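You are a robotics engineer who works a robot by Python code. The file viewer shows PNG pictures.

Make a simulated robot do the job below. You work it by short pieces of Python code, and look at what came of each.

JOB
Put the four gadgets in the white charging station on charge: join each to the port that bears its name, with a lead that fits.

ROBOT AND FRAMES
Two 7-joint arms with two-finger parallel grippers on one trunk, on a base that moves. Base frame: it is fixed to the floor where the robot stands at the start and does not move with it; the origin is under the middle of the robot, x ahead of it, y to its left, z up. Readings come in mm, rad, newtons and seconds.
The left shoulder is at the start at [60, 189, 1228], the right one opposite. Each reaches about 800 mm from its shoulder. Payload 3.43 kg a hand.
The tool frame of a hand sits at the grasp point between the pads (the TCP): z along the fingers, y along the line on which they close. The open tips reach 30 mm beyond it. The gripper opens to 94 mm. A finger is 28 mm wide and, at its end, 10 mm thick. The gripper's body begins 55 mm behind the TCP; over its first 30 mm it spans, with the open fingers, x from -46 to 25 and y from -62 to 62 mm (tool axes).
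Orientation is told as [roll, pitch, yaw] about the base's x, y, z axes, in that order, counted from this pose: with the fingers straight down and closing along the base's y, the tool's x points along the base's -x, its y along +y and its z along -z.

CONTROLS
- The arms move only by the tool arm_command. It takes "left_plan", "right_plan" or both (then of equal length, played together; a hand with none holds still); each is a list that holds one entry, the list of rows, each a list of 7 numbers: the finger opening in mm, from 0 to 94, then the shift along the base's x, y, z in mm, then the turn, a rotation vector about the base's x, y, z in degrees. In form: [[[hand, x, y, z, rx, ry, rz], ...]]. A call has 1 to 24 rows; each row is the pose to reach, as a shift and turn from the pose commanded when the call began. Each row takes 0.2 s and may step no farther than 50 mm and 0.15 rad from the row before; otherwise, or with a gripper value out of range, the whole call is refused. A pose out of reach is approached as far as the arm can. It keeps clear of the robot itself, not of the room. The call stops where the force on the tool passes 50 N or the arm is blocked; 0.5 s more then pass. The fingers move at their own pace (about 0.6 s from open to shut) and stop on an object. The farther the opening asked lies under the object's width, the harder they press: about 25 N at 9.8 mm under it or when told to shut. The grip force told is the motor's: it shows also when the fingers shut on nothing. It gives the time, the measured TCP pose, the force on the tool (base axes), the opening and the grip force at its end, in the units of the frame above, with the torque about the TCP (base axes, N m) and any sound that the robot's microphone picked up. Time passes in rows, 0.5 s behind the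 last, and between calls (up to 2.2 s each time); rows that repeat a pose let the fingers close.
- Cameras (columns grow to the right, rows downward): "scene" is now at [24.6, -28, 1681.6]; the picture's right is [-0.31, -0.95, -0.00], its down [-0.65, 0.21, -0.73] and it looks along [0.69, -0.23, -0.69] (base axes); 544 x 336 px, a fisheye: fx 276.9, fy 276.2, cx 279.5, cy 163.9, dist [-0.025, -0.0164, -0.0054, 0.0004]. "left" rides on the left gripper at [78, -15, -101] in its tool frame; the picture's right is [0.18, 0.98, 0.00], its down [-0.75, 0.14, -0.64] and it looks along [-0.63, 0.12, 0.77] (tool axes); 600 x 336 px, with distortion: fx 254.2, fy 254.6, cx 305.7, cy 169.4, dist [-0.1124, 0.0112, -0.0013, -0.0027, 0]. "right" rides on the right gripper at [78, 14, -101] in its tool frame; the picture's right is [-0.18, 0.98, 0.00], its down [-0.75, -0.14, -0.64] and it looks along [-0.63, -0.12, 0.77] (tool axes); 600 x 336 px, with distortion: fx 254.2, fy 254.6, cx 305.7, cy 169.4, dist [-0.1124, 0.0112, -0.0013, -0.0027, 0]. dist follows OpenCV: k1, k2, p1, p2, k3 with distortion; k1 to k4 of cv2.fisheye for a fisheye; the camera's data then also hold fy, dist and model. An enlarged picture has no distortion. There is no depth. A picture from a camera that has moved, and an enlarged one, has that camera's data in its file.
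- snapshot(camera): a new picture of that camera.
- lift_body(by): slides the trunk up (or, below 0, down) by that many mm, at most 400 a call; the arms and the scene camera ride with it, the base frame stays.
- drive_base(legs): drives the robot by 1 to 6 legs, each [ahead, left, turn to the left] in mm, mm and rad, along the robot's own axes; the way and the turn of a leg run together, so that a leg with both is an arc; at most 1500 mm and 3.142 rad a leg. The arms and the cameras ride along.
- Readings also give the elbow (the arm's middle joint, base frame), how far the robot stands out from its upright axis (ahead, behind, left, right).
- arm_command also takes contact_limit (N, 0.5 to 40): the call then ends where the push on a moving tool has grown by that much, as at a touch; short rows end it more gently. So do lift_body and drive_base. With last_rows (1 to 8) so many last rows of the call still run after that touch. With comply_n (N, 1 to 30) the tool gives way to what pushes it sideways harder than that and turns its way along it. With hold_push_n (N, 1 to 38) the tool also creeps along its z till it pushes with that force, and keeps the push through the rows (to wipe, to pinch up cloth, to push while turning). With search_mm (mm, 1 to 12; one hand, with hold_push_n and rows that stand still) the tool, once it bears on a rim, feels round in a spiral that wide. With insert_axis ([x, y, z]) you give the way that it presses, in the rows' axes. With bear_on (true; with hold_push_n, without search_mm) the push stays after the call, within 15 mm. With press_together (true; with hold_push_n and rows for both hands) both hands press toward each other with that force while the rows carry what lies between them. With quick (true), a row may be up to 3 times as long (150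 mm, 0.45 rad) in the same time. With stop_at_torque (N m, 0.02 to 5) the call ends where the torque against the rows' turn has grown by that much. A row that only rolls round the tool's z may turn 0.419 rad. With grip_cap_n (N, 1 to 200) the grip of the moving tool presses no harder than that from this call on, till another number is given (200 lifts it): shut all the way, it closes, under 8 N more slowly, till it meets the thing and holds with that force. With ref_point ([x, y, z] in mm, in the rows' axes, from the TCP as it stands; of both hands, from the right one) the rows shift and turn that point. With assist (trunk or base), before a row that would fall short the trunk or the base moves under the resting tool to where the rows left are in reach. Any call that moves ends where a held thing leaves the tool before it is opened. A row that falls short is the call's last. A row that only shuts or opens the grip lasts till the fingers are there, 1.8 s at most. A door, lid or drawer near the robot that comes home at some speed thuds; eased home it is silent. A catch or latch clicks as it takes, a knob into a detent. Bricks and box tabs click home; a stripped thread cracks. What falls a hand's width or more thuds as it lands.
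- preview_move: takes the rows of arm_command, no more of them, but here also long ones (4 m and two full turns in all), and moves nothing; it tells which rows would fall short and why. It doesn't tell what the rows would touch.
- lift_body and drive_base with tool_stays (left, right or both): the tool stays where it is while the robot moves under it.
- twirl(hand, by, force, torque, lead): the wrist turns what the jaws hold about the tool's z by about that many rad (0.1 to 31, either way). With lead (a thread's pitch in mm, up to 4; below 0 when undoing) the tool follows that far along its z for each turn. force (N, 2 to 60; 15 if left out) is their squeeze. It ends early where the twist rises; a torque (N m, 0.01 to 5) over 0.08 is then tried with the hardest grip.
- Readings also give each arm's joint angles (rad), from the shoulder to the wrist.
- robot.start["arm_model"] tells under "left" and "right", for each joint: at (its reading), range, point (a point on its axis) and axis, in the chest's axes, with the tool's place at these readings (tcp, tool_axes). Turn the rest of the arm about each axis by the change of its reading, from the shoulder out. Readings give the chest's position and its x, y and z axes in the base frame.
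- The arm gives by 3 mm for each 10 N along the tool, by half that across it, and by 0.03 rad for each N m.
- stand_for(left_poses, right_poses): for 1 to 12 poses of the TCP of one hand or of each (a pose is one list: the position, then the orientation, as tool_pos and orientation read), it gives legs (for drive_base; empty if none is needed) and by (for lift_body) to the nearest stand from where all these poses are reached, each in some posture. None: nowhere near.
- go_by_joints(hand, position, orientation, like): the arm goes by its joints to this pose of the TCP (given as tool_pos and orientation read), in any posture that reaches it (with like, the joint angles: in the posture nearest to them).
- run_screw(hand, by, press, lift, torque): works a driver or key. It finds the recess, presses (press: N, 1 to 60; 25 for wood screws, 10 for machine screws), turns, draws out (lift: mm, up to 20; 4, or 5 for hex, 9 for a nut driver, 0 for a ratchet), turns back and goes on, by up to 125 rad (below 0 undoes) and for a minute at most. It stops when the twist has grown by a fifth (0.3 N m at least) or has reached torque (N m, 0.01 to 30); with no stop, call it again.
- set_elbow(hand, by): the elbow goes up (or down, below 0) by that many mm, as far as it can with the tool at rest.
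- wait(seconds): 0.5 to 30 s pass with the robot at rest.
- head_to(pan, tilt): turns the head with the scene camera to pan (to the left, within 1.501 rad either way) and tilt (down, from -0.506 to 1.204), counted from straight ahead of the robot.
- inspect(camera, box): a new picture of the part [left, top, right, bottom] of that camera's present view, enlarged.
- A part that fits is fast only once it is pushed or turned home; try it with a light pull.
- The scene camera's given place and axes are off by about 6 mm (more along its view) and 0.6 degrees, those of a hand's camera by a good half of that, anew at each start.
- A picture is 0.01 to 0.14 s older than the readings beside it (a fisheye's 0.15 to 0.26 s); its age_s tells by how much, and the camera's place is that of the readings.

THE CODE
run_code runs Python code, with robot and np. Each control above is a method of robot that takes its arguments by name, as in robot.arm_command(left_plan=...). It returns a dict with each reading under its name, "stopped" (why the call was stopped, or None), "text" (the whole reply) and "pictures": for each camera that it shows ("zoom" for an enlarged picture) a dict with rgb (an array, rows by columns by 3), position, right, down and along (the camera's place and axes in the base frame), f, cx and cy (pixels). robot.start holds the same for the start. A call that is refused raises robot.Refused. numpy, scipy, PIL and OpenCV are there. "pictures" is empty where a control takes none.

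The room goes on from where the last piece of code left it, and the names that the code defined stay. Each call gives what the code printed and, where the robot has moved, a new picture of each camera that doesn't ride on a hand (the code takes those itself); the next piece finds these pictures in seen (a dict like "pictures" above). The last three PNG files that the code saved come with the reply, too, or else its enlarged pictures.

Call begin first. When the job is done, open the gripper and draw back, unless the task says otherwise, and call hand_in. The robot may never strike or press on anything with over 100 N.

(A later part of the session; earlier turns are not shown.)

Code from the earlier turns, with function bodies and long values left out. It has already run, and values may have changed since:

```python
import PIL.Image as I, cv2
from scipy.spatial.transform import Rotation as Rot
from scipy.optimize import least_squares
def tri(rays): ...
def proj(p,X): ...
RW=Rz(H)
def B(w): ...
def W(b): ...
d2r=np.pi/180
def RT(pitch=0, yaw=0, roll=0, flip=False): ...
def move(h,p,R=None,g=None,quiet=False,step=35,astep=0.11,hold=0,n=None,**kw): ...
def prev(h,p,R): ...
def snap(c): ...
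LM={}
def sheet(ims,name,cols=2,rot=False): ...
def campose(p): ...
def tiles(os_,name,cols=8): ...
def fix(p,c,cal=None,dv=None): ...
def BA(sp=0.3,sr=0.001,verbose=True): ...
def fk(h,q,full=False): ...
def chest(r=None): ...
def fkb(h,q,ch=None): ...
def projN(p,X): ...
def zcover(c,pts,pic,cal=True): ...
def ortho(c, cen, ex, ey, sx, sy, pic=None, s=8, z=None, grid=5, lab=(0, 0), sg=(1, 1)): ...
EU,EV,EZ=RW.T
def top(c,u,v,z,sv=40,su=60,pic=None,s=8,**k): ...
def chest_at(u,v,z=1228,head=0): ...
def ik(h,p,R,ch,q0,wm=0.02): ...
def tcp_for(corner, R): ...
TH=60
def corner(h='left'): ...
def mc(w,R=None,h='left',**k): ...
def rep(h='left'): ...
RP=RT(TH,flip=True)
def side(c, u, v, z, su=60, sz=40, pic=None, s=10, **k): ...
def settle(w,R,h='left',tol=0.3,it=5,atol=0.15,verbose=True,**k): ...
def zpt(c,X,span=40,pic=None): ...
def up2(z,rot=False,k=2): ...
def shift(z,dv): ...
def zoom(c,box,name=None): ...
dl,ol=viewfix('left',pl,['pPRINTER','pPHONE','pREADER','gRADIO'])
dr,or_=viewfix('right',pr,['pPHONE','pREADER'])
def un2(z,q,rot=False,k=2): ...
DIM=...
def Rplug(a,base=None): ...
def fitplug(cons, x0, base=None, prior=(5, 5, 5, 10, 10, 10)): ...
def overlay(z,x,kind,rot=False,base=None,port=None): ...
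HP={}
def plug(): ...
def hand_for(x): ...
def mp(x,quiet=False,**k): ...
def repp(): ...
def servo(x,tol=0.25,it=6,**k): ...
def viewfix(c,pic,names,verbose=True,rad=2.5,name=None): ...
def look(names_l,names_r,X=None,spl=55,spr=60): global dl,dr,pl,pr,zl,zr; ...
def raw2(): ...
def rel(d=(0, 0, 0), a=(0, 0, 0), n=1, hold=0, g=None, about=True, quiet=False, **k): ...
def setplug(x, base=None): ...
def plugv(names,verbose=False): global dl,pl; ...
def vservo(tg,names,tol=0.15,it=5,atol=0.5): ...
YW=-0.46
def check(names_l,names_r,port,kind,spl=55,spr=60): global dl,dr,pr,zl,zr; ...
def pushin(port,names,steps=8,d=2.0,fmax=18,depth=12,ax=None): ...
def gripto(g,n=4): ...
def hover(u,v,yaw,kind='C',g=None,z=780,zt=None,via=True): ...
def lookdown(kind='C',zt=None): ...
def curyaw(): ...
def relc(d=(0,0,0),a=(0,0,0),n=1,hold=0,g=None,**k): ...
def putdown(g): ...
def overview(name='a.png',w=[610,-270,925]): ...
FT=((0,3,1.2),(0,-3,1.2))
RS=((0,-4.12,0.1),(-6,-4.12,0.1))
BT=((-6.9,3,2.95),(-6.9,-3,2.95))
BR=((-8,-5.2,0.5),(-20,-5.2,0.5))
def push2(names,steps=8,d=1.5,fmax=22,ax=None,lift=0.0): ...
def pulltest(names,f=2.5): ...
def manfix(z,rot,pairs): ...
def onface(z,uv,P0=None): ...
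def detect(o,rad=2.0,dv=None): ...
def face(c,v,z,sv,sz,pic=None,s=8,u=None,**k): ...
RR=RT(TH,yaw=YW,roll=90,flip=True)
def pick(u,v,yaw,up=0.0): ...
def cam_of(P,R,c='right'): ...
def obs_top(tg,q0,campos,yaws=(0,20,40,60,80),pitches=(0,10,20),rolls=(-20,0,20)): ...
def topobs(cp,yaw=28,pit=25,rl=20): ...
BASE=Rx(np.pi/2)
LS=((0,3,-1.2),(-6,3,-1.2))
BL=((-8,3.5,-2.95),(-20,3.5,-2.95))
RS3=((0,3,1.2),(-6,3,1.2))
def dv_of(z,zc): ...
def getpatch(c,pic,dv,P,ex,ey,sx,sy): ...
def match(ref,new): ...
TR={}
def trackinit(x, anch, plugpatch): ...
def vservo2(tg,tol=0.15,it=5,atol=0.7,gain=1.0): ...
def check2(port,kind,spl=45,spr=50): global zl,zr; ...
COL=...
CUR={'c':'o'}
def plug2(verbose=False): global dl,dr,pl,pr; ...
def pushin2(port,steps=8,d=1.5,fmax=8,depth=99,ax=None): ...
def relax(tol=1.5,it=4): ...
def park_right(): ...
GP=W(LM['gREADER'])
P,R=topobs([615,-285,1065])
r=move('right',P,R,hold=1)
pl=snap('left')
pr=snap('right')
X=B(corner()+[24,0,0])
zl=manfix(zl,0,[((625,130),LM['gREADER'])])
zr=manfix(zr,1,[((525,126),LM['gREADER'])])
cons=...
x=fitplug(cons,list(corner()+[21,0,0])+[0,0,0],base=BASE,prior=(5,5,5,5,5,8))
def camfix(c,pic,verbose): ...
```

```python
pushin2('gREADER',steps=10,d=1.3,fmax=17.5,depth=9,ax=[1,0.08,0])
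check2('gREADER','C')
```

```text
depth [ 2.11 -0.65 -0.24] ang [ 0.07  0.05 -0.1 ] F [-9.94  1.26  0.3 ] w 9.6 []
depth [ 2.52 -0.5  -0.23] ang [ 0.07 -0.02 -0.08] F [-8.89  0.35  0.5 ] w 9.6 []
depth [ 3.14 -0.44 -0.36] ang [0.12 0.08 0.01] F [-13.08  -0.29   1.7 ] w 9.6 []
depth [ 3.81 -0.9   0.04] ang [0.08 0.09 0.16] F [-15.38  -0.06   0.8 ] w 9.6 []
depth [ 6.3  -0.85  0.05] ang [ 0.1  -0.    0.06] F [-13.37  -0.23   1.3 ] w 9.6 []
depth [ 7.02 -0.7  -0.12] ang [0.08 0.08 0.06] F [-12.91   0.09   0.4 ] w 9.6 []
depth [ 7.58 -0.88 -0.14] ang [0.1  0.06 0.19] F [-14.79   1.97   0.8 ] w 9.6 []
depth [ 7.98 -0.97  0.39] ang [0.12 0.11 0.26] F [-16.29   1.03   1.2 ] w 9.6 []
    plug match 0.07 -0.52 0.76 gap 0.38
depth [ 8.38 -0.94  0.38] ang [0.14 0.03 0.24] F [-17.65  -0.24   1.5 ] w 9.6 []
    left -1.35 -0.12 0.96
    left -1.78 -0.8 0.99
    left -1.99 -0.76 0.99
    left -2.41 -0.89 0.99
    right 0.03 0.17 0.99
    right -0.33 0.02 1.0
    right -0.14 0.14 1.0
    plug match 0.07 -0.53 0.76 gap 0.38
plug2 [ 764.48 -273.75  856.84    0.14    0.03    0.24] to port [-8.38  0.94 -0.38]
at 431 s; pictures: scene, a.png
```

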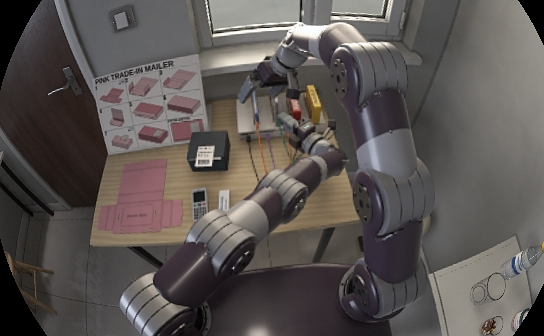

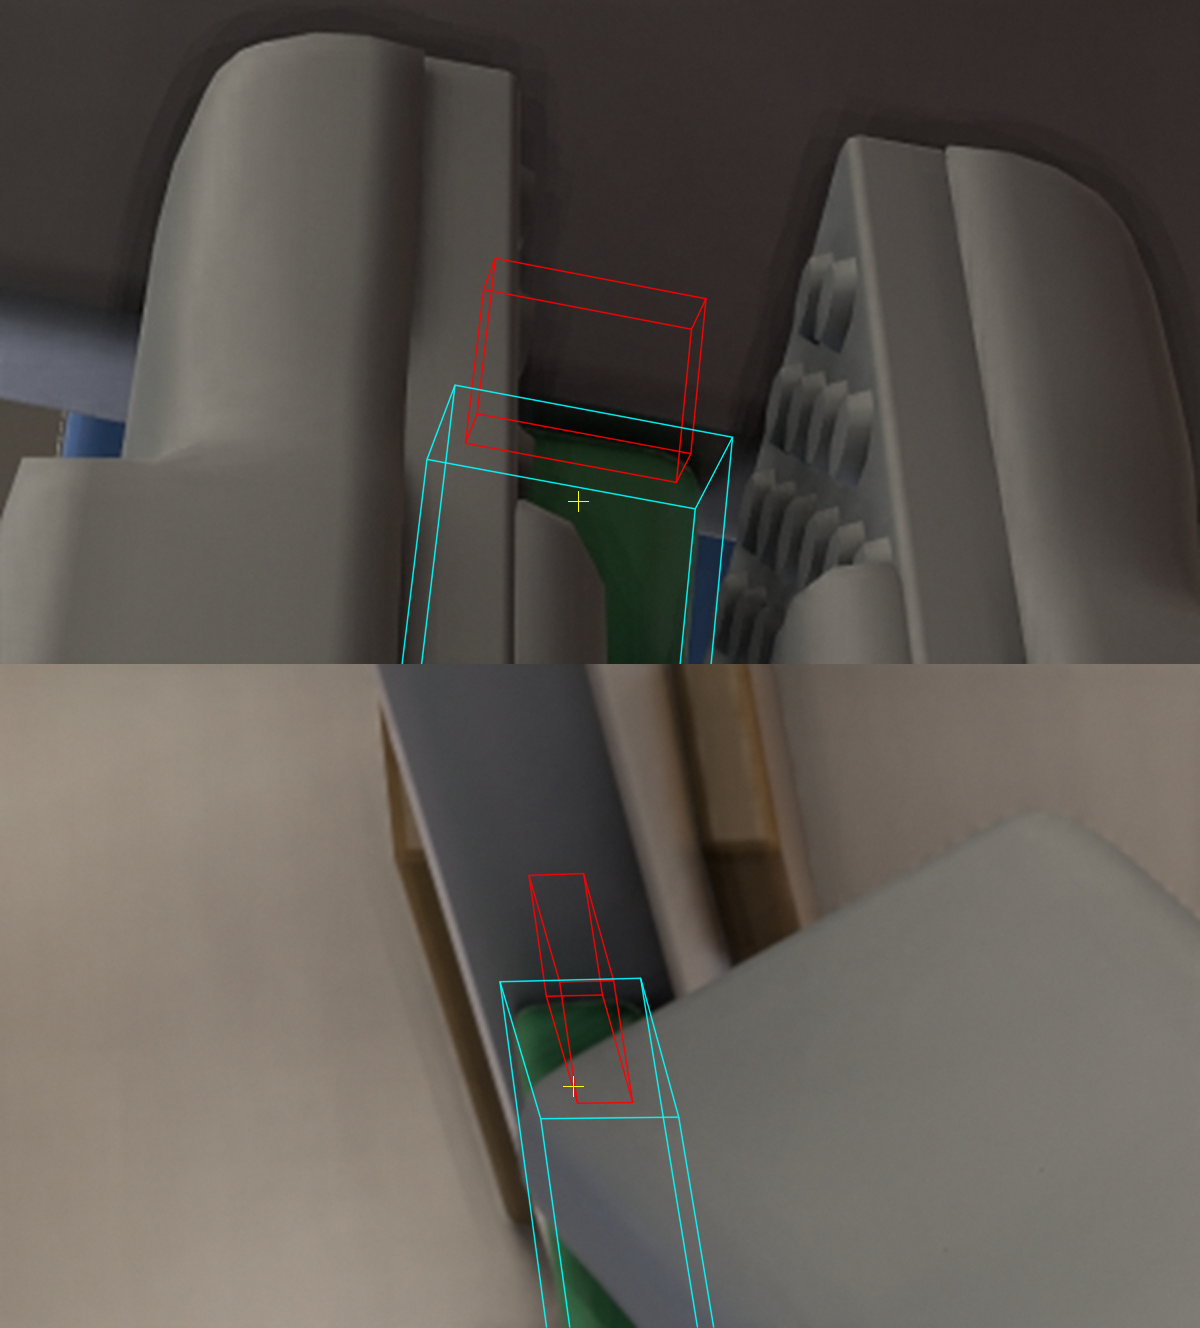

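```python
relax()
gripto(19); rel([-14,-14,0],n=2,hold=1)
look([],[],X=GP-[8,0,0],spl=55,spr=70); raw2()
```

```text
relaxed [-0.96 -0.23 -1.1 ]
plug [ 750.11 -286.35  856.9    -0.07    0.1    -0.31] F [-0.26  0.76  0.2 ] w 18.2 gf 0.0 stop False
at 438 s; pictures: scene, a.png, b.png
```

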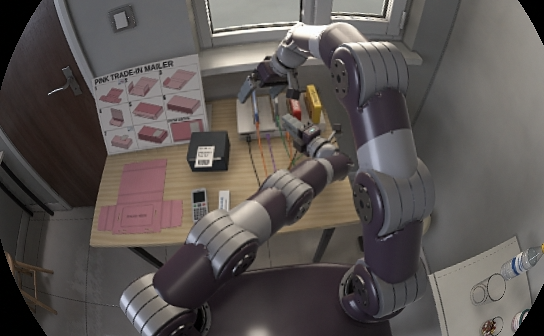

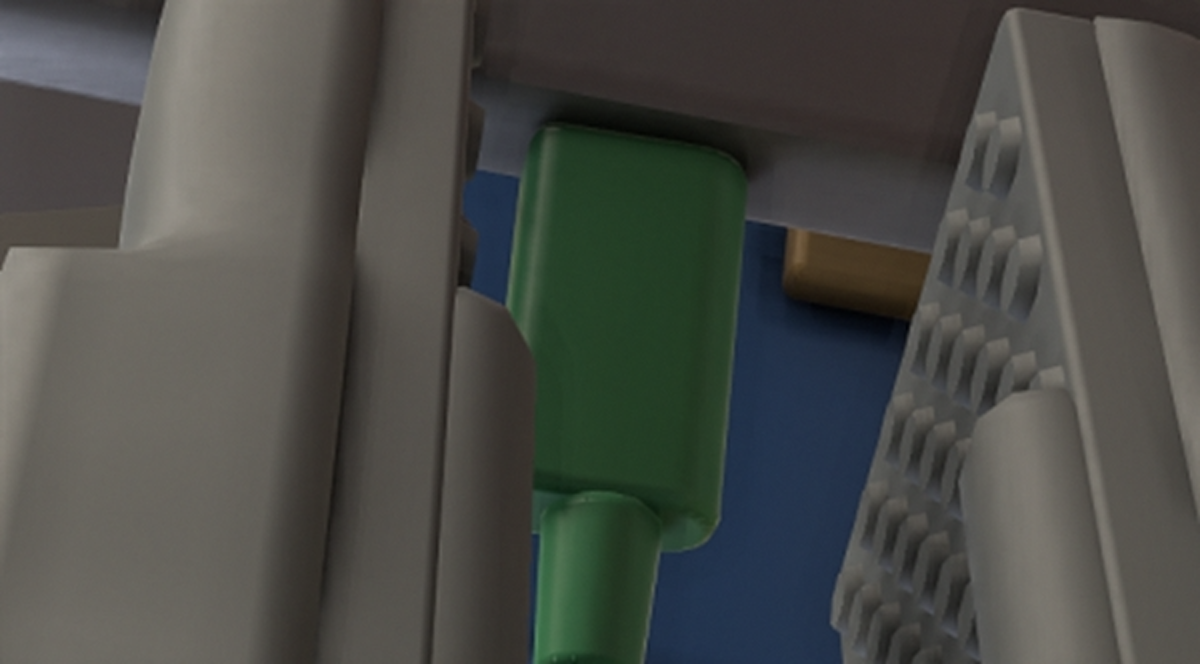

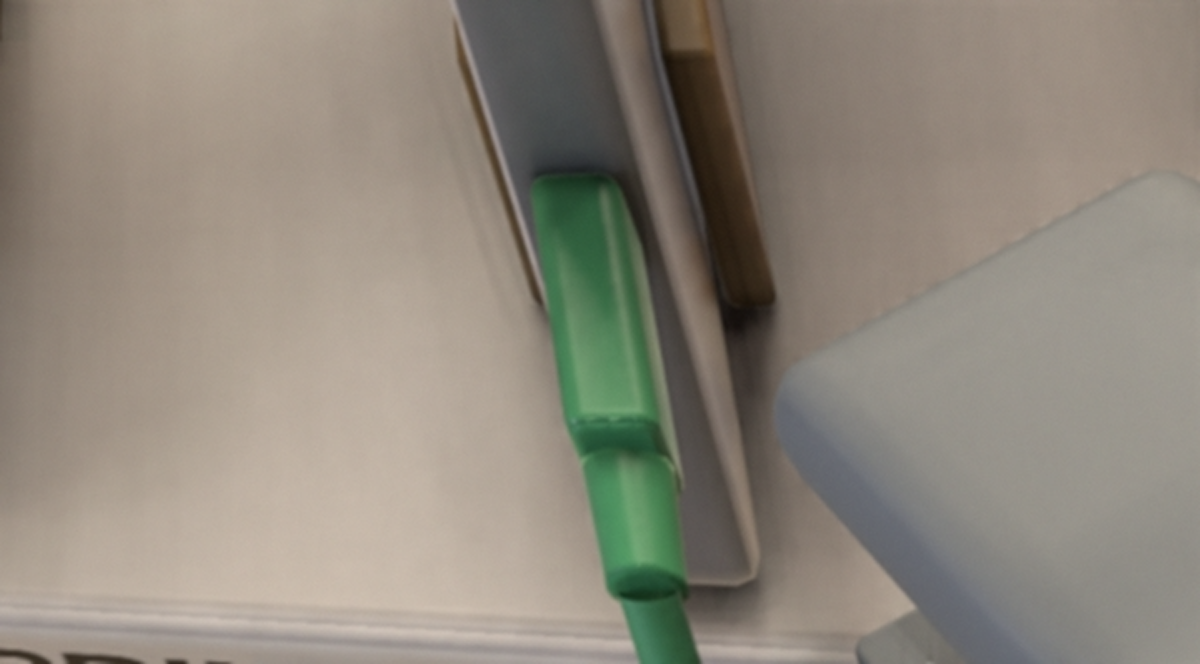

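```python
mc([718,-305,858],RR,step=12,contact_limit=5)
park_right()
mc([705,-305,915],RR,step=20,contact_limit=5)
mc([690,-320,915],RP,astep=0.09)
p=overview(w=[610,-340,930])
```

```text
corner [ 718.16 -304.76  856.82] rel rpy [89.8  0.  -1. ] F [0.34 0.75 0.4 ] w 18.2 gf 0.1 stop None
right W [ 661.04 -560.   1049.8 ] rpy [ 12.26 -34.26  48.07] F [-1.27 -0.78  0.4 ] w 94.0 gf 0.0 stop None
   > right joints allow a turn about the tool's z of: [1.396, -4.538]
corner [ 704.55 -306.66  915.17] rel rpy [90.44  0.04 -0.08] F [ 0.28 -0.66  0.8 ] w 18.2 gf 0.0 stop None
corner [ 689.98 -319.28  913.93] rel rpy [-0.54 -0.11  0.29] F [ 0.16 -0.23  0.2 ] w 18.2 gf 0.1 stop None
corner [ 610.1  -340.66  931.33] rel rpy [ 0.11  9.92 -0.16] F [-0.68 -0.89 -0.1 ] w 93.6 gf 0.0 stop None
at 451 s; pictures: scene, b.png, a.png, c.png
```

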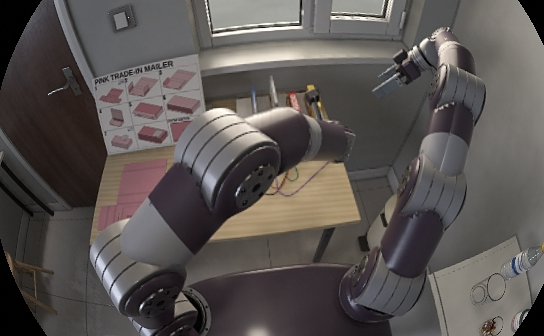

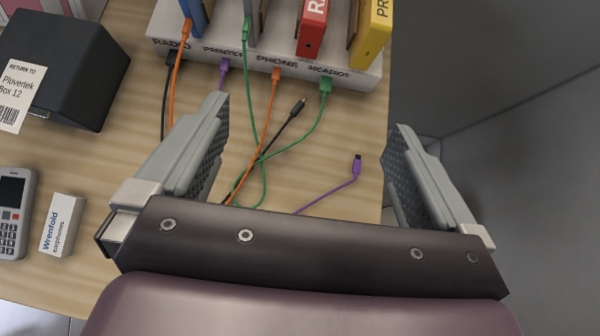

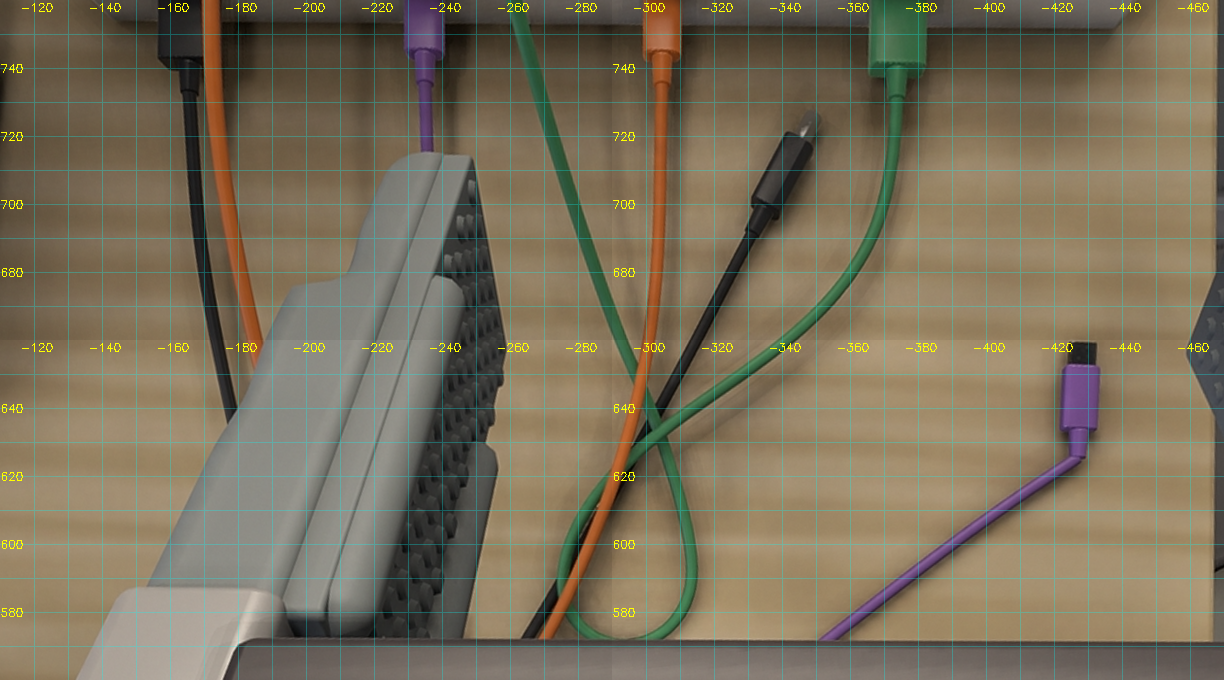

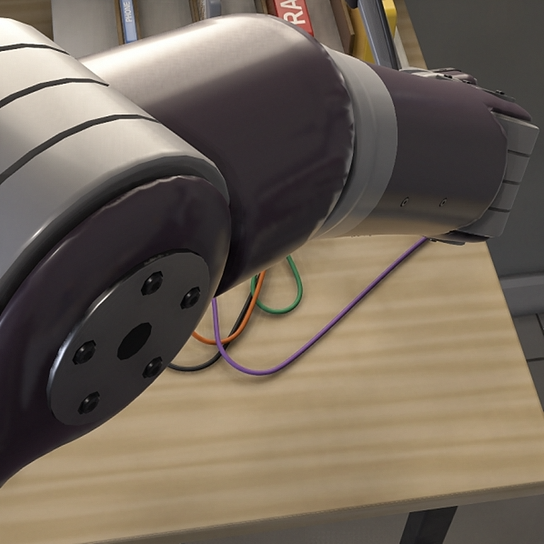

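```python
r=move('right',B([700,-570,900]),RT(42,yaw=72))
hover(704,-336.5,-18,'B',g=23,z=784)
```

```text
right W [ 701.77 -569.6   898.6 ] rpy [  0.23 -42.28  72.25] F [ 0.28 -0.15  0.2 ] w 94.0 gf 0.0 stop None
   > right joints allow a turn about the tool's z of: [1.745, -4.189]
corner [ 702.3  -336.96  782.29] rel rpy [ -0.17   0.01 -17.98] F [ 0.2  -0.55  0.3 ] w 22.8 gf 0.2 stop None
[-0.686, 0.628, 1.168, 0.689, 0.754, -0.478, 2.642]
at 456 s; pictures: scene, b.png, a.png
```

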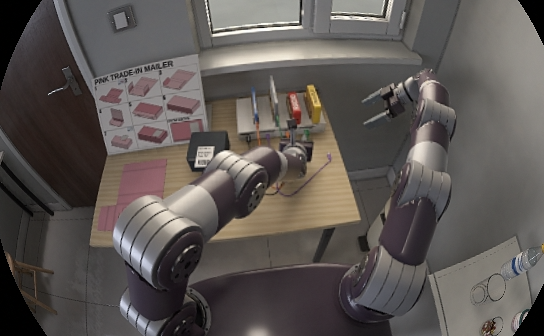

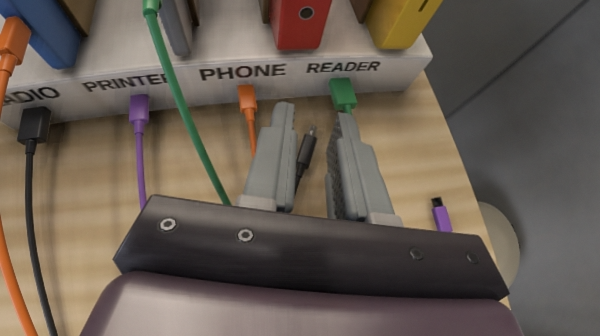

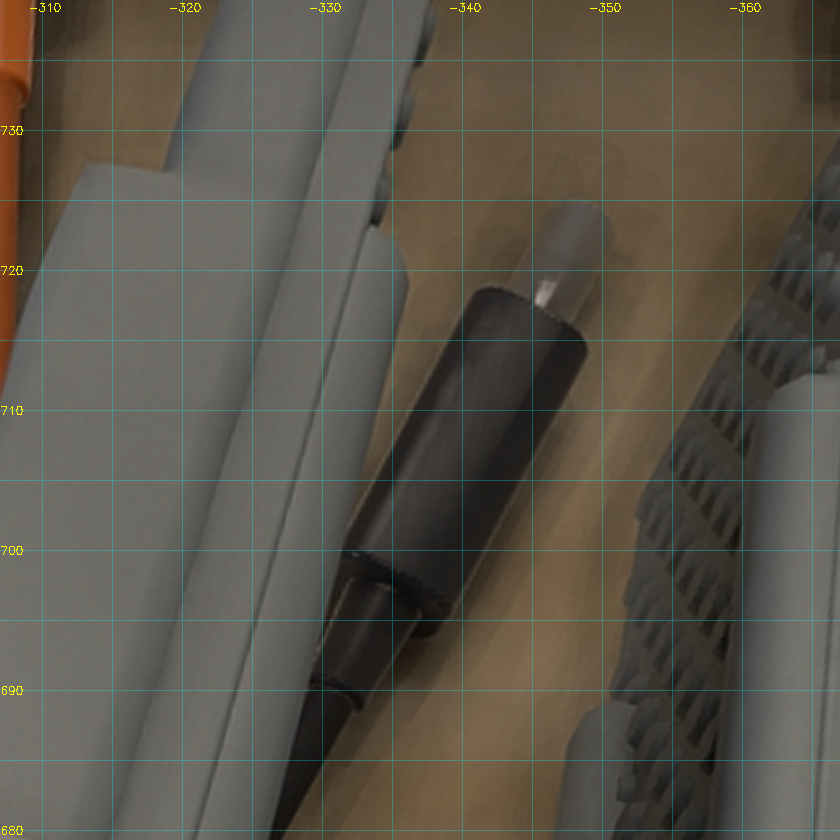

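```python
gripto(20); pick(702.8,-337.9,-22)
```

```text
corner [ 704.27 -339.44  763.12] rel rpy [ -0.03   0.24 -22.31] F [-0.08  0.12  1.2 ] w 19.8 gf 0.1 stop stopped in row 13 (left hand): the force on the tool changed by as much as was asked; the commanded pose now lies on the row's line, as far along as the tool got
   > stopped in row 13 (left hand): the force on the tool changed by as much as was asked; the commanded pose now lies on the row's line, as far along as the tool got
corner [ 704.58 -339.39  763.17] rel rpy [  0.17   0.07 -22.2 ] F [0.37 0.34 1.6 ] w 8.9 gf 7.7 stop None
corner [ 704.48 -339.31  763.17] rel rpy [  0.17   0.07 -22.31] F [ 0.28 -0.66  0.3 ] w 8.5 gf 24.9 stop None
at 464 s; pictures: scene, b.png, a.png
```

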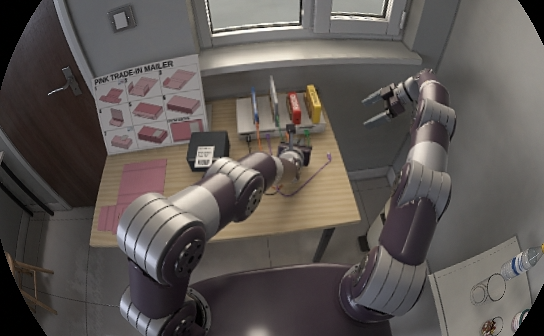

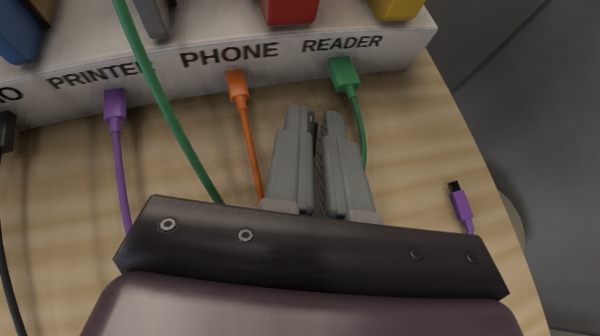

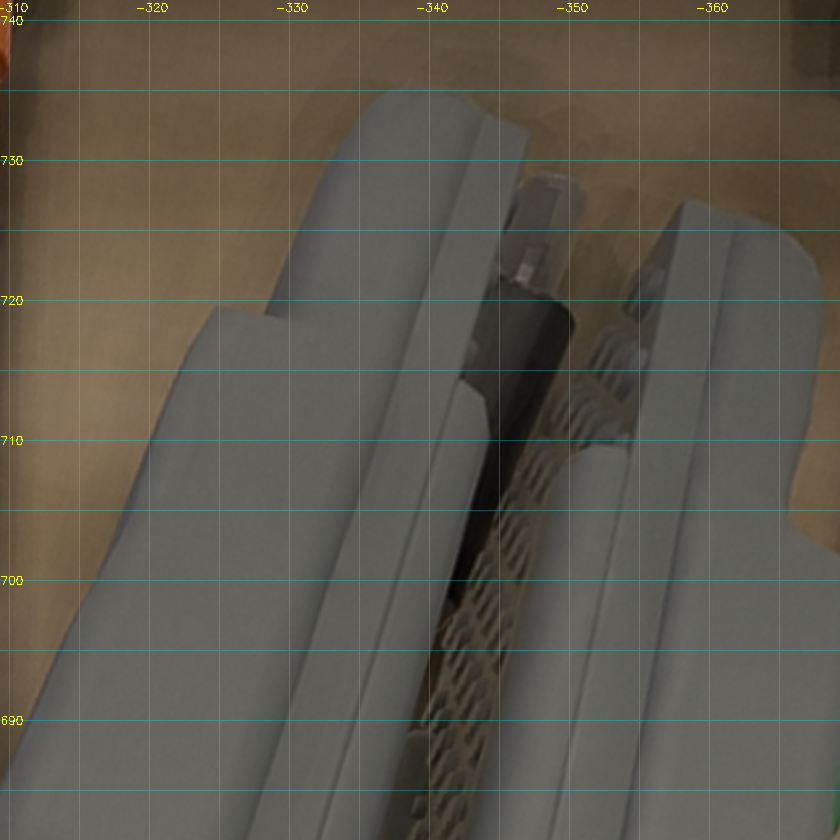

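```python
relc([0,0,25],n=2,hold=1,contact_limit=4); rep()
GP=W(LM['gRADIO'])
mc([706,-339,820],RT(TH,yaw=-5,flip=True),step=12,contact_limit=4)
mc([GP[0]-36,GP[1],GP[2]-1.5],RT(TH,yaw=YW,flip=True),step=10,hold=1,contact_limit=4)
r=move('right',B([700,-535,850]),RT(46,yaw=76),hold=1)
pl=snap('left'); pr=snap('right'); sheet([pl['rgb'],pr['rgb'][::-1,::-1]],'d.png',1)
X=B(corner()+[26,0,2])
zl=zpt('left',X,50,pl); zr=zpt('right',X,60,pr); raw2(); I.open('d.png').save('d.png')
```

```text
corner [ 704.18 -340.43  789.37] rel rpy [  0.17   0.07 -22.2 ] F [ 0.23 -0.96  0.  ] w 8.5 gf 25.2 stop None
corner [ 705.41 -338.78  818.31] rel rpy [ 0.17 -0.05 -5.11] F [-1.36  0.36 -0.5 ] w 8.5 gf 25.5 stop None
corner [ 719.58 -338.    832.19] rel rpy [-0.09  0.01 -0.34] F [-0.41 -0.53 -0.4 ] w 8.5 gf 25.1 stop None
right W [ 700.06 -536.52  849.8 ] rpy [ -0.11 -46.07  76.03] F [ 0.36 -0.78  0.1 ] w 94.0 gf 0.0 stop None
   > right joints allow a turn about the tool's z of: [1.92, -4.189]
at 469 s; pictures: scene, a.png, b.png, d.png
```

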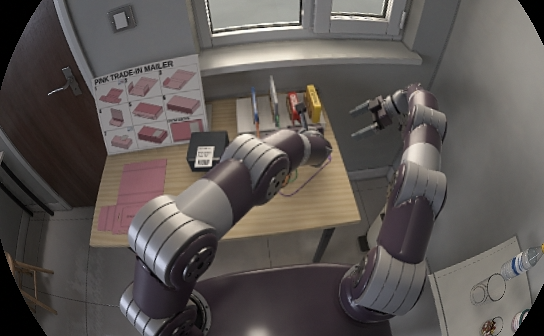

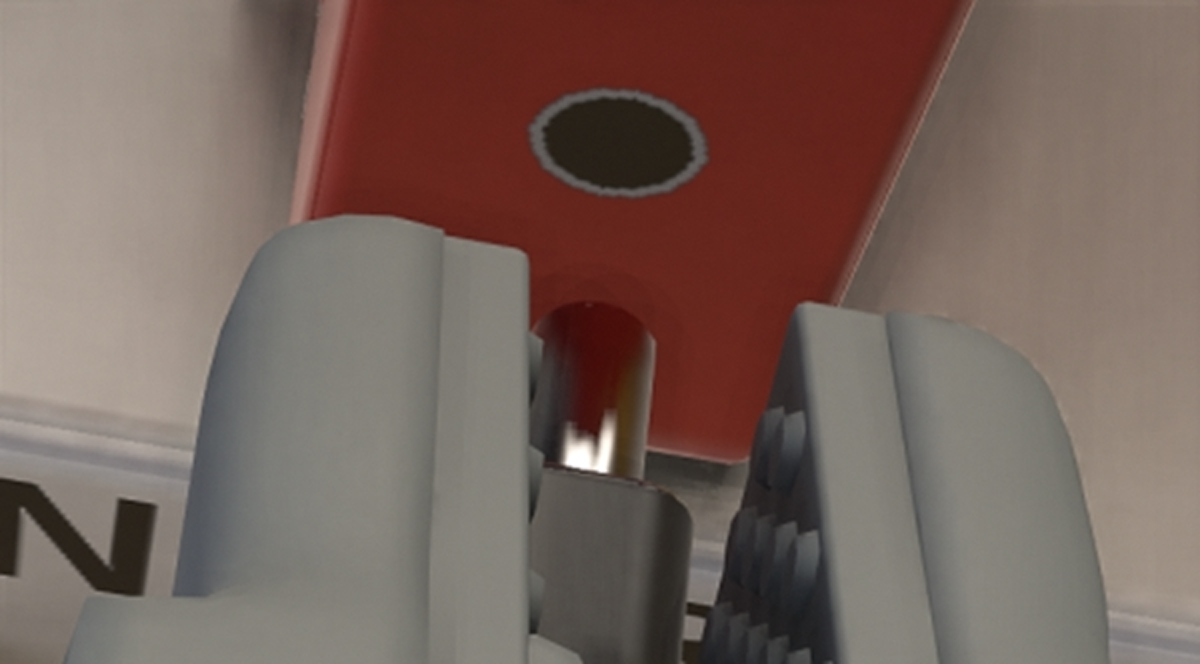

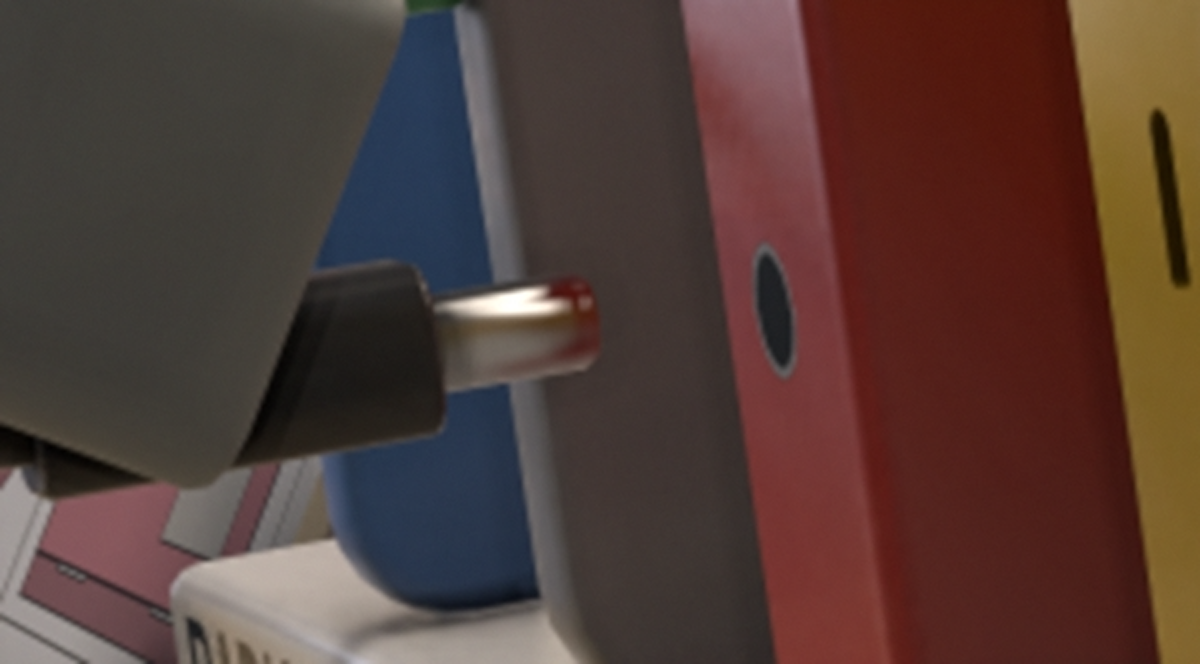

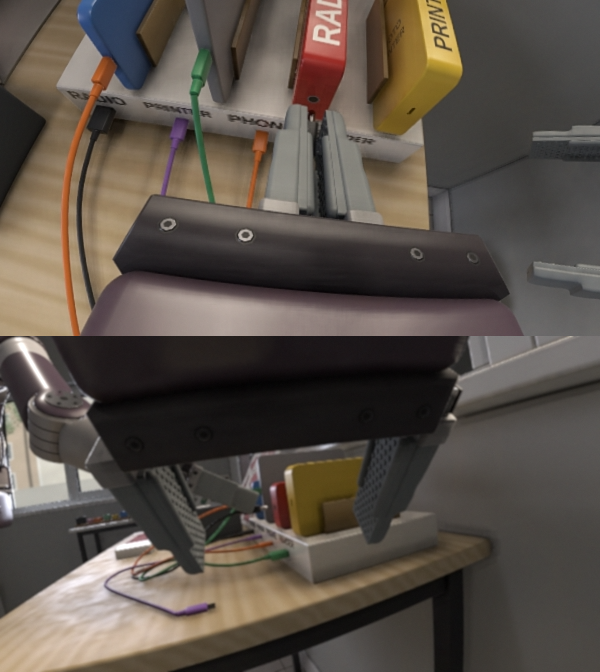

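```python
DIM['B']=dict(w=5.4,t=5.4,l=9.3,bw=9.3,bt=9.3,bl=22)
zl=manfix(zl,0,[((619,143),LM['gRADIO'])]); zr=manfix(zr,1,[((774,311),LM['gRADIO'])])
rb=2.65
BRs=((0,-rb,0.25),(-8,-rb,0.25)); BTs=((0,0.2,rb),(-8,0.2,rb)); BBs=((0,-0.2,-rb),(-8,-0.2,-rb))
cons=[(zl,0,(657,345),*BRs),(zl,0,(645,478),*BRs),(zl,0,(598,300),(0,-0.2,rb-0.15)),(zl,0,(693,530),(-11,-4.55,2.5),(-25,-4.55,2.5)),(zl,0,(684,660),(-11,-4.55,2.5),(-25,-4.55,2.5)),
(zr,1,(435,295),*BTs),(zr,1,(575,277),*BTs),(zr,1,(447,393),*BBs),(zr,1,(580,370),*BBs),(zr,1,(600,326),(0,-rb+0.2,0)),(zr,1,(240,468),(-11,-3,-4.55),(-25,-3,-4.55)),(zr,1,(430,435),(-11,-3,-4.55),(-25,-3,-4.55))]
x=fitplug(cons,list(corner()+[24,0,2])+[0,0,0],prior=(5,5,5,0.5,8,4)); setplug(x,None); print(GP-x[:3])
sheet([overlay(zl,x,'B',port=LM['gRADIO']),overlay(zr,x,'B',True,port=LM['gRADIO'])],'b.png',1)
trackinit(x,{'left':[(W(LM['gPRINTER']),10,13),([753.5,-284,794.6],12,12),([753.7,-228,794.6],14,11),([753,-388,794.6],12,11)],'right':[(W(LM['gPRINTER']),10,14),([753,-385,794.6],16,12)]},([-8,0,4.5],14,12))
dv=dv_of(fix(pr,'right'),zr); off=B([-11,-4.5,0]); TR['plug']=(off,16,14,getpatch('right',pr,dv,B(x[:3])+off,EU,EZ,16,14)[0]); TR['off']=Rplug(x[3:]).T@off
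COL['k']=lambda a:np.clip((58-a.max(2))/12,0,1); CUR['c']='k'; CUR['ax']=(EU,EZ)
def plug2(verbose=False):
    global pl,pr,dl,dr
    pl=snap('left'); pr=snap('right'); dl=camfix('left',pl,verbose); dr=camfix('right',pr,verbose)
    t,Rc=campose(fix(pl,'left',dv=dl)); T=t+Rc@HP['ct']; Rp=Rc@HP['cR']
    off=Rp@TR['off']; _,sv,su,ref=TR['plug']; f=COL[CUR['c']]; ex,ey=CUR['ax']
    new,z,zc=getpatch('right',pr,dr,T+off,ex,ey,sv+7,su+7); a,b,sc=match(f(ref).astype('float32'),f(new).astype('float32'))
    o2=zc['position']; d2=T+off+ex*a+ey*b-o2; d2/=np.linalg.norm(d2); d1=(T-t)/np.linalg.norm(T-t)
    X,e=tri([(t,d1),(o2-off,d2)])
    if verbose or sc<0.8 or e[0]>0.3: print('    plug match',round(a,2),round(b,2),round(sc,2),'gap',round(e[0]*2,2))
    b_=np.eye(3) if HP['base'] is None else HP['base']
    return np.r_[W(X if sc>0.7 else T),Rot.from_matrix(RW.T@Rp@b_.T).as_euler('xyz')/d2r]
print(plug2(True))
vservo2([GP[0]-4,GP[1],GP[2],0,0,YW],tol=0.2,it=4,gain=0.7)
check2('gRADIO','B'); I.open('c.png').save('c.png')
```

```text
manfix [-0.32  2.23 -0.23] [-0.  0.]
manfix [-3.12  0.15 -1.94] [-0. -0.]
plug [ 744.46 -338.19  834.87   -0.24    0.79    1.05] res [-0.24 -0.11  0.3   0.02  0.    0.05  0.1  -0.09  0.01  0.11  0.02  0.12 -0.07  0.05]
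[10.57 -0.61 -1.08]
    left -0.27 0.63 1.0
    left 0.13 0.9 1.0
    left 0.34 0.87 1.0
    left -0.29 0.97 1.0
    right -1.44 0.74 1.0
    right -1.7 0.6 1.0
    plug match -0.08 0.02 1.0 gap 0.06
[ 744.38 -338.17  834.92   -0.24    0.75    1.05]
  e [ 6.66 -0.64 -1.13  0.25 -0.75 -1.51]
  e [ 0.25 -0.37  0.29  0.32  0.03 -0.14]
  e [ 0.22 -0.38  0.36  0.31  0.01 -0.14]
  e [ 0.18  0.57 -0.41  0.29 -0.03 -0.14]
  e [-0.19  0.28 -0.    0.3  -0.03 -0.15]
    left -0.89 1.78 1.0
    left -0.11 2.34 1.0
    left 0.39 2.4 0.99
    left -0.81 2.27 0.73
    right -1.53 0.71 0.99
    right -1.79 0.53 1.0
    plug match -0.12 0.09 1.0 gap 0.05
plug2 [ 751.17 -339.08  833.8    -0.3     0.03   -0.31] to port [ 3.86  0.27 -0.01]
at 472 s; pictures: scene, b.png, a.png, c.png
```

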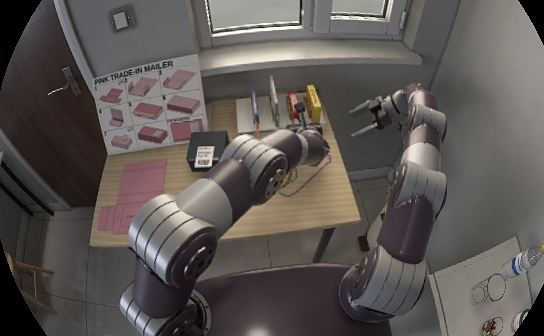

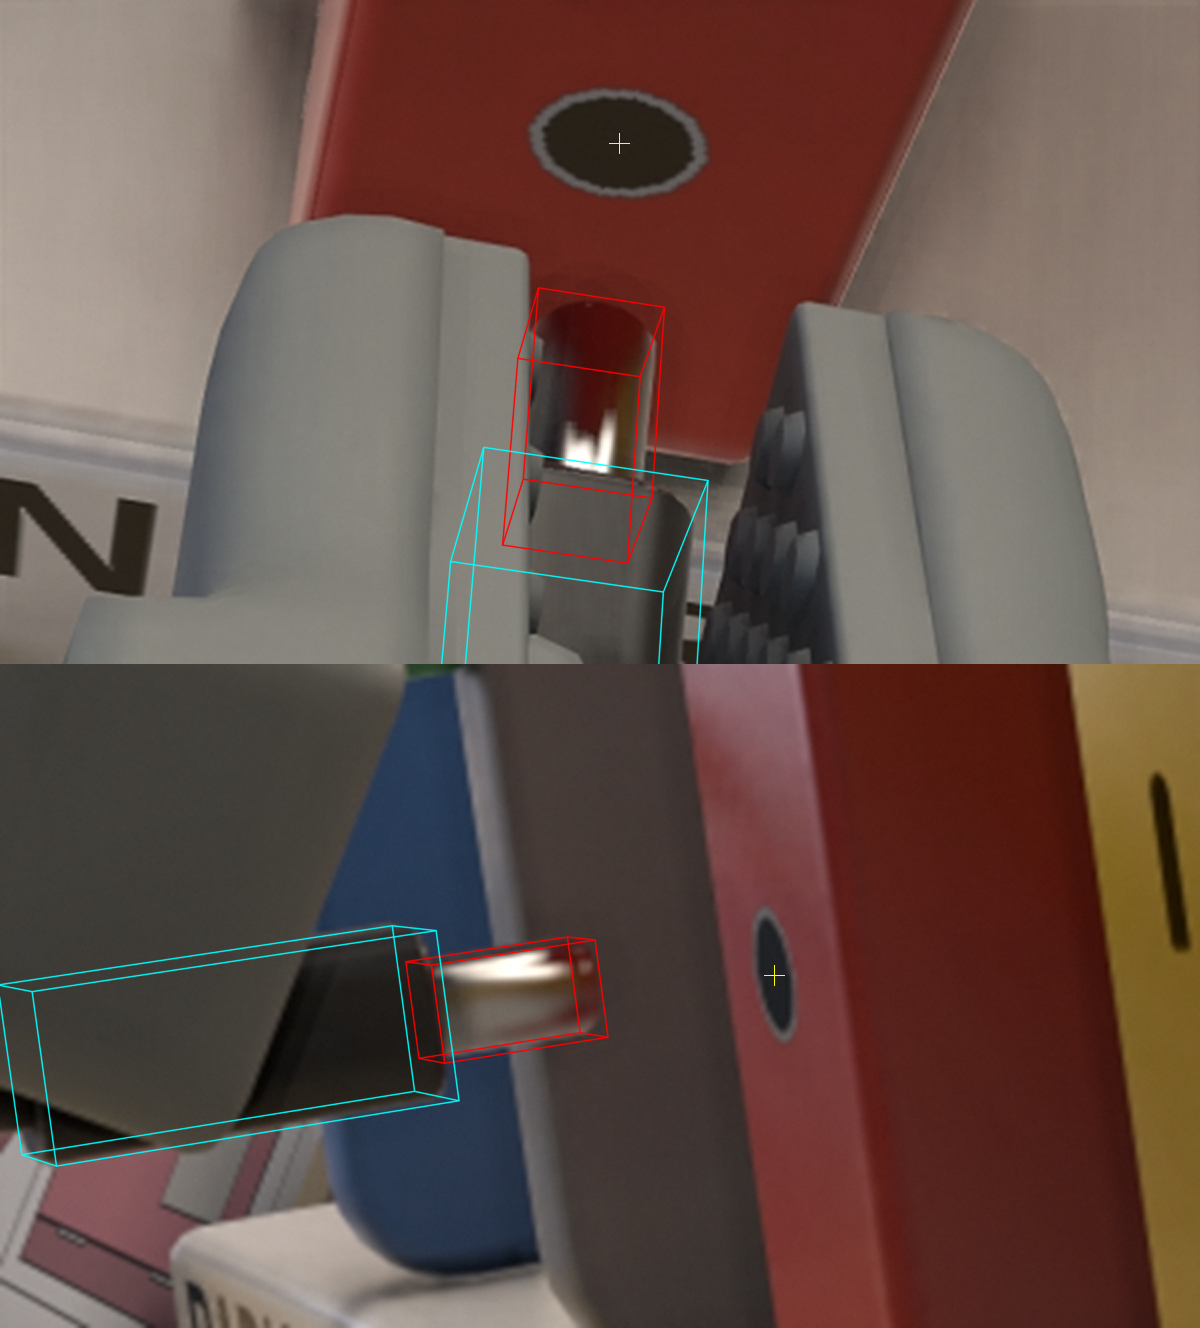

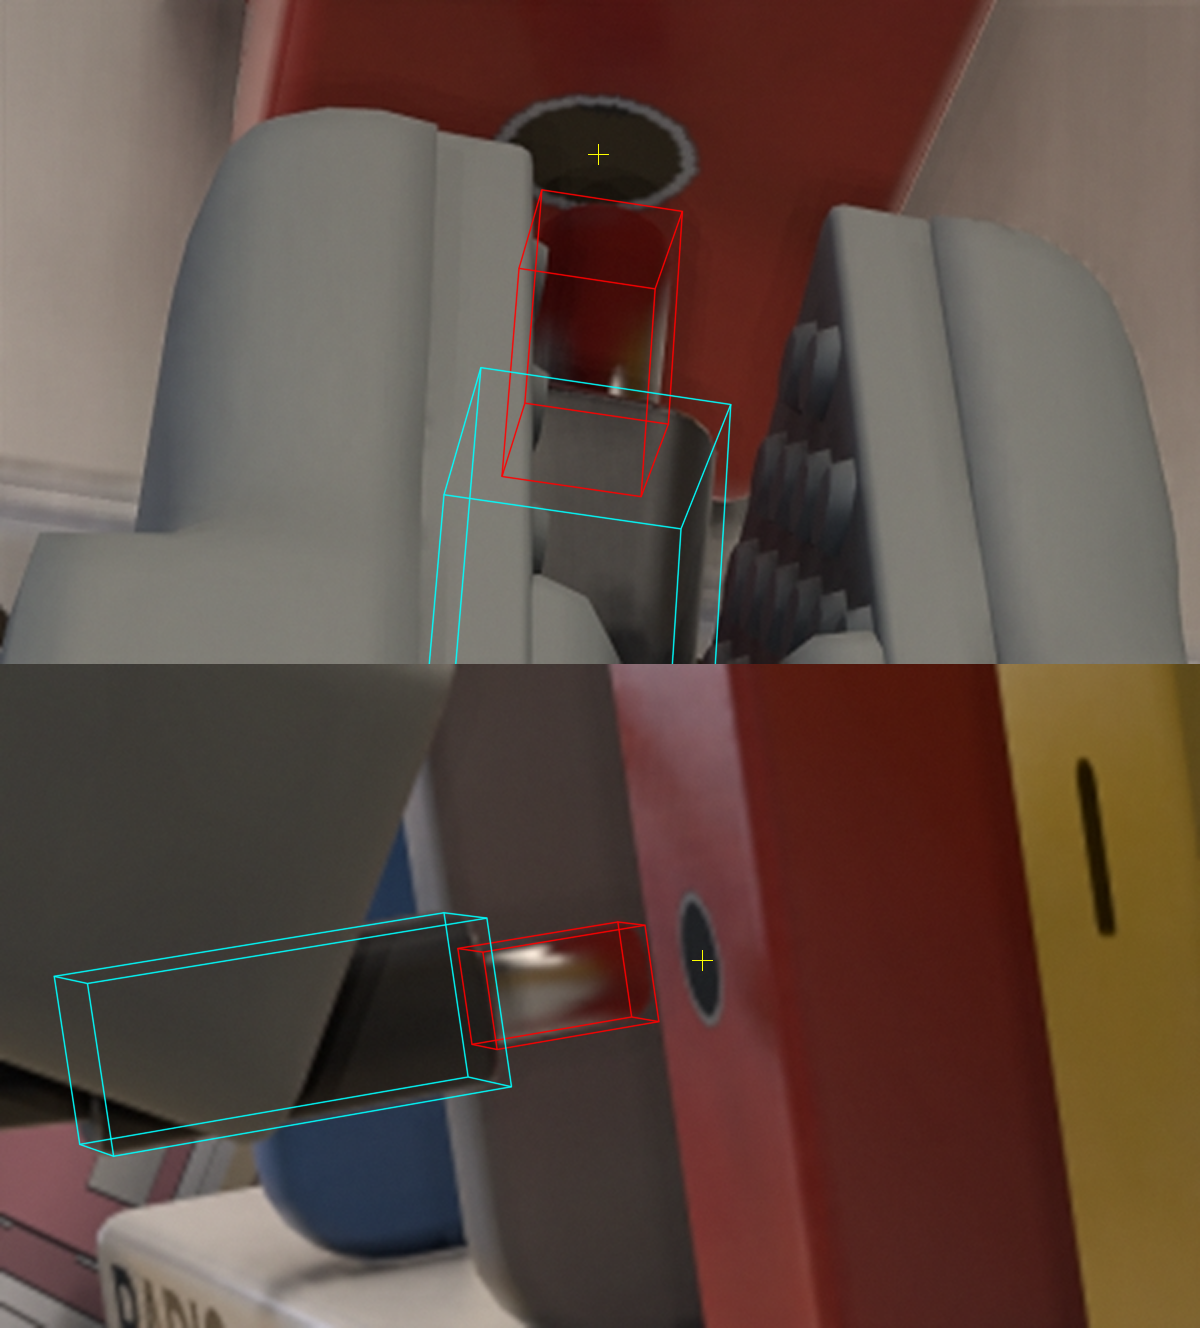

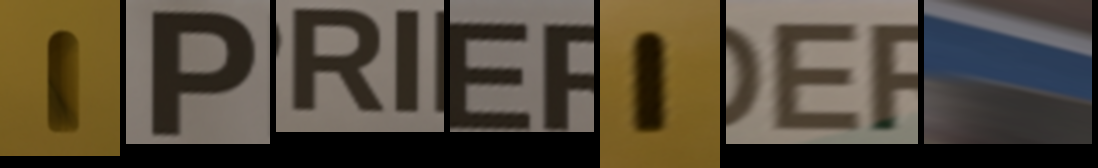

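```python
rel([2.0,0.15,0.0],n=2,hold=1,quiet=True); print(GP-plug2()[:3])
pushin2('gRADIO',steps=14,d=1.5,fmax=15,depth=11.5)
check2('gRADIO','B')
```

```text
[ 1.54 -0.11 -0.18]
depth [-0.34  0.09 -0.09] ang [-0.3  -0.08 -0.27] F [0.41 0.02 0.4 ] w 8.5 []
depth [1.27 0.08 0.21] ang [-0.31  0.06 -0.3 ] F [-0.12  0.43 -0.7 ] w 8.5 []
depth [ 2.41  0.24 -0.04] ang [-0.28  0.2  -0.3 ] F [-3.29 -0.19 -1.4 ] w 8.5 []
depth [ 3.3   0.11 -0.15] ang [-0.28  0.08 -0.25] F [-3.89  0.94 -1.  ] w 8.5 []
depth [ 4.22  0.02 -0.15] ang [-0.22  0.23 -0.25] F [-5.29  1.61  0.2 ] w 8.5 []
depth [ 4.84 -0.12 -0.15] ang [-0.24  0.17 -0.23] F [-7.1   1.74 -0.1 ] w 8.5 []
depth [ 5.78  0.08 -0.12] ang [-0.24  0.33 -0.32] F [-9.31 -0.28  0.4 ] w 8.5 []
    plug match 0.1 0.17 0.79 gap 0.18
depth [ 6.19 -0.13 -0.19] ang [-0.25  0.41 -0.22] F [-11.28   0.6    1.  ] w 8.5 []
depth [ 9.04 -0.04 -0.1 ] ang [-0.3   0.29 -0.3 ] F [-8.22  0.12 -0.6 ] w 8.5 []
    plug match 0.78 0.36 0.93 gap 0.83
depth [10.52 -0.08 -0.12] ang [-0.32  0.29 -0.31] F [-8.94  1.17  0.7 ] w 8.5 []
    plug match 0.67 0.23 0.95 gap 0.66
depth [10.53 -0.08 -0.19] ang [-0.31  0.48 -0.36] F [-12.95   0.4    1.4 ] w 8.5 []
    plug match 0.69 0.24 0.94 gap 0.69
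depth [10.58 -0.14 -0.19] ang [-0.27  0.54 -0.33] F [-15.45   1.69   1.2 ] w 8.5 []
    left -1.13 0.71 0.98
    left -0.24 1.0 1.0
    left 0.27 0.97 0.99
    left -0.93 1.03 0.58
    right -2.69 -0.55 0.96
    right -3.06 -1.18 0.99
    plug match 0.78 0.29 0.91 gap 0.79
plug2 [ 765.65 -338.96  833.62   -0.27    0.54   -0.33] to port [-10.62   0.15   0.17]
at 484 s; pictures: scene, a.png
```

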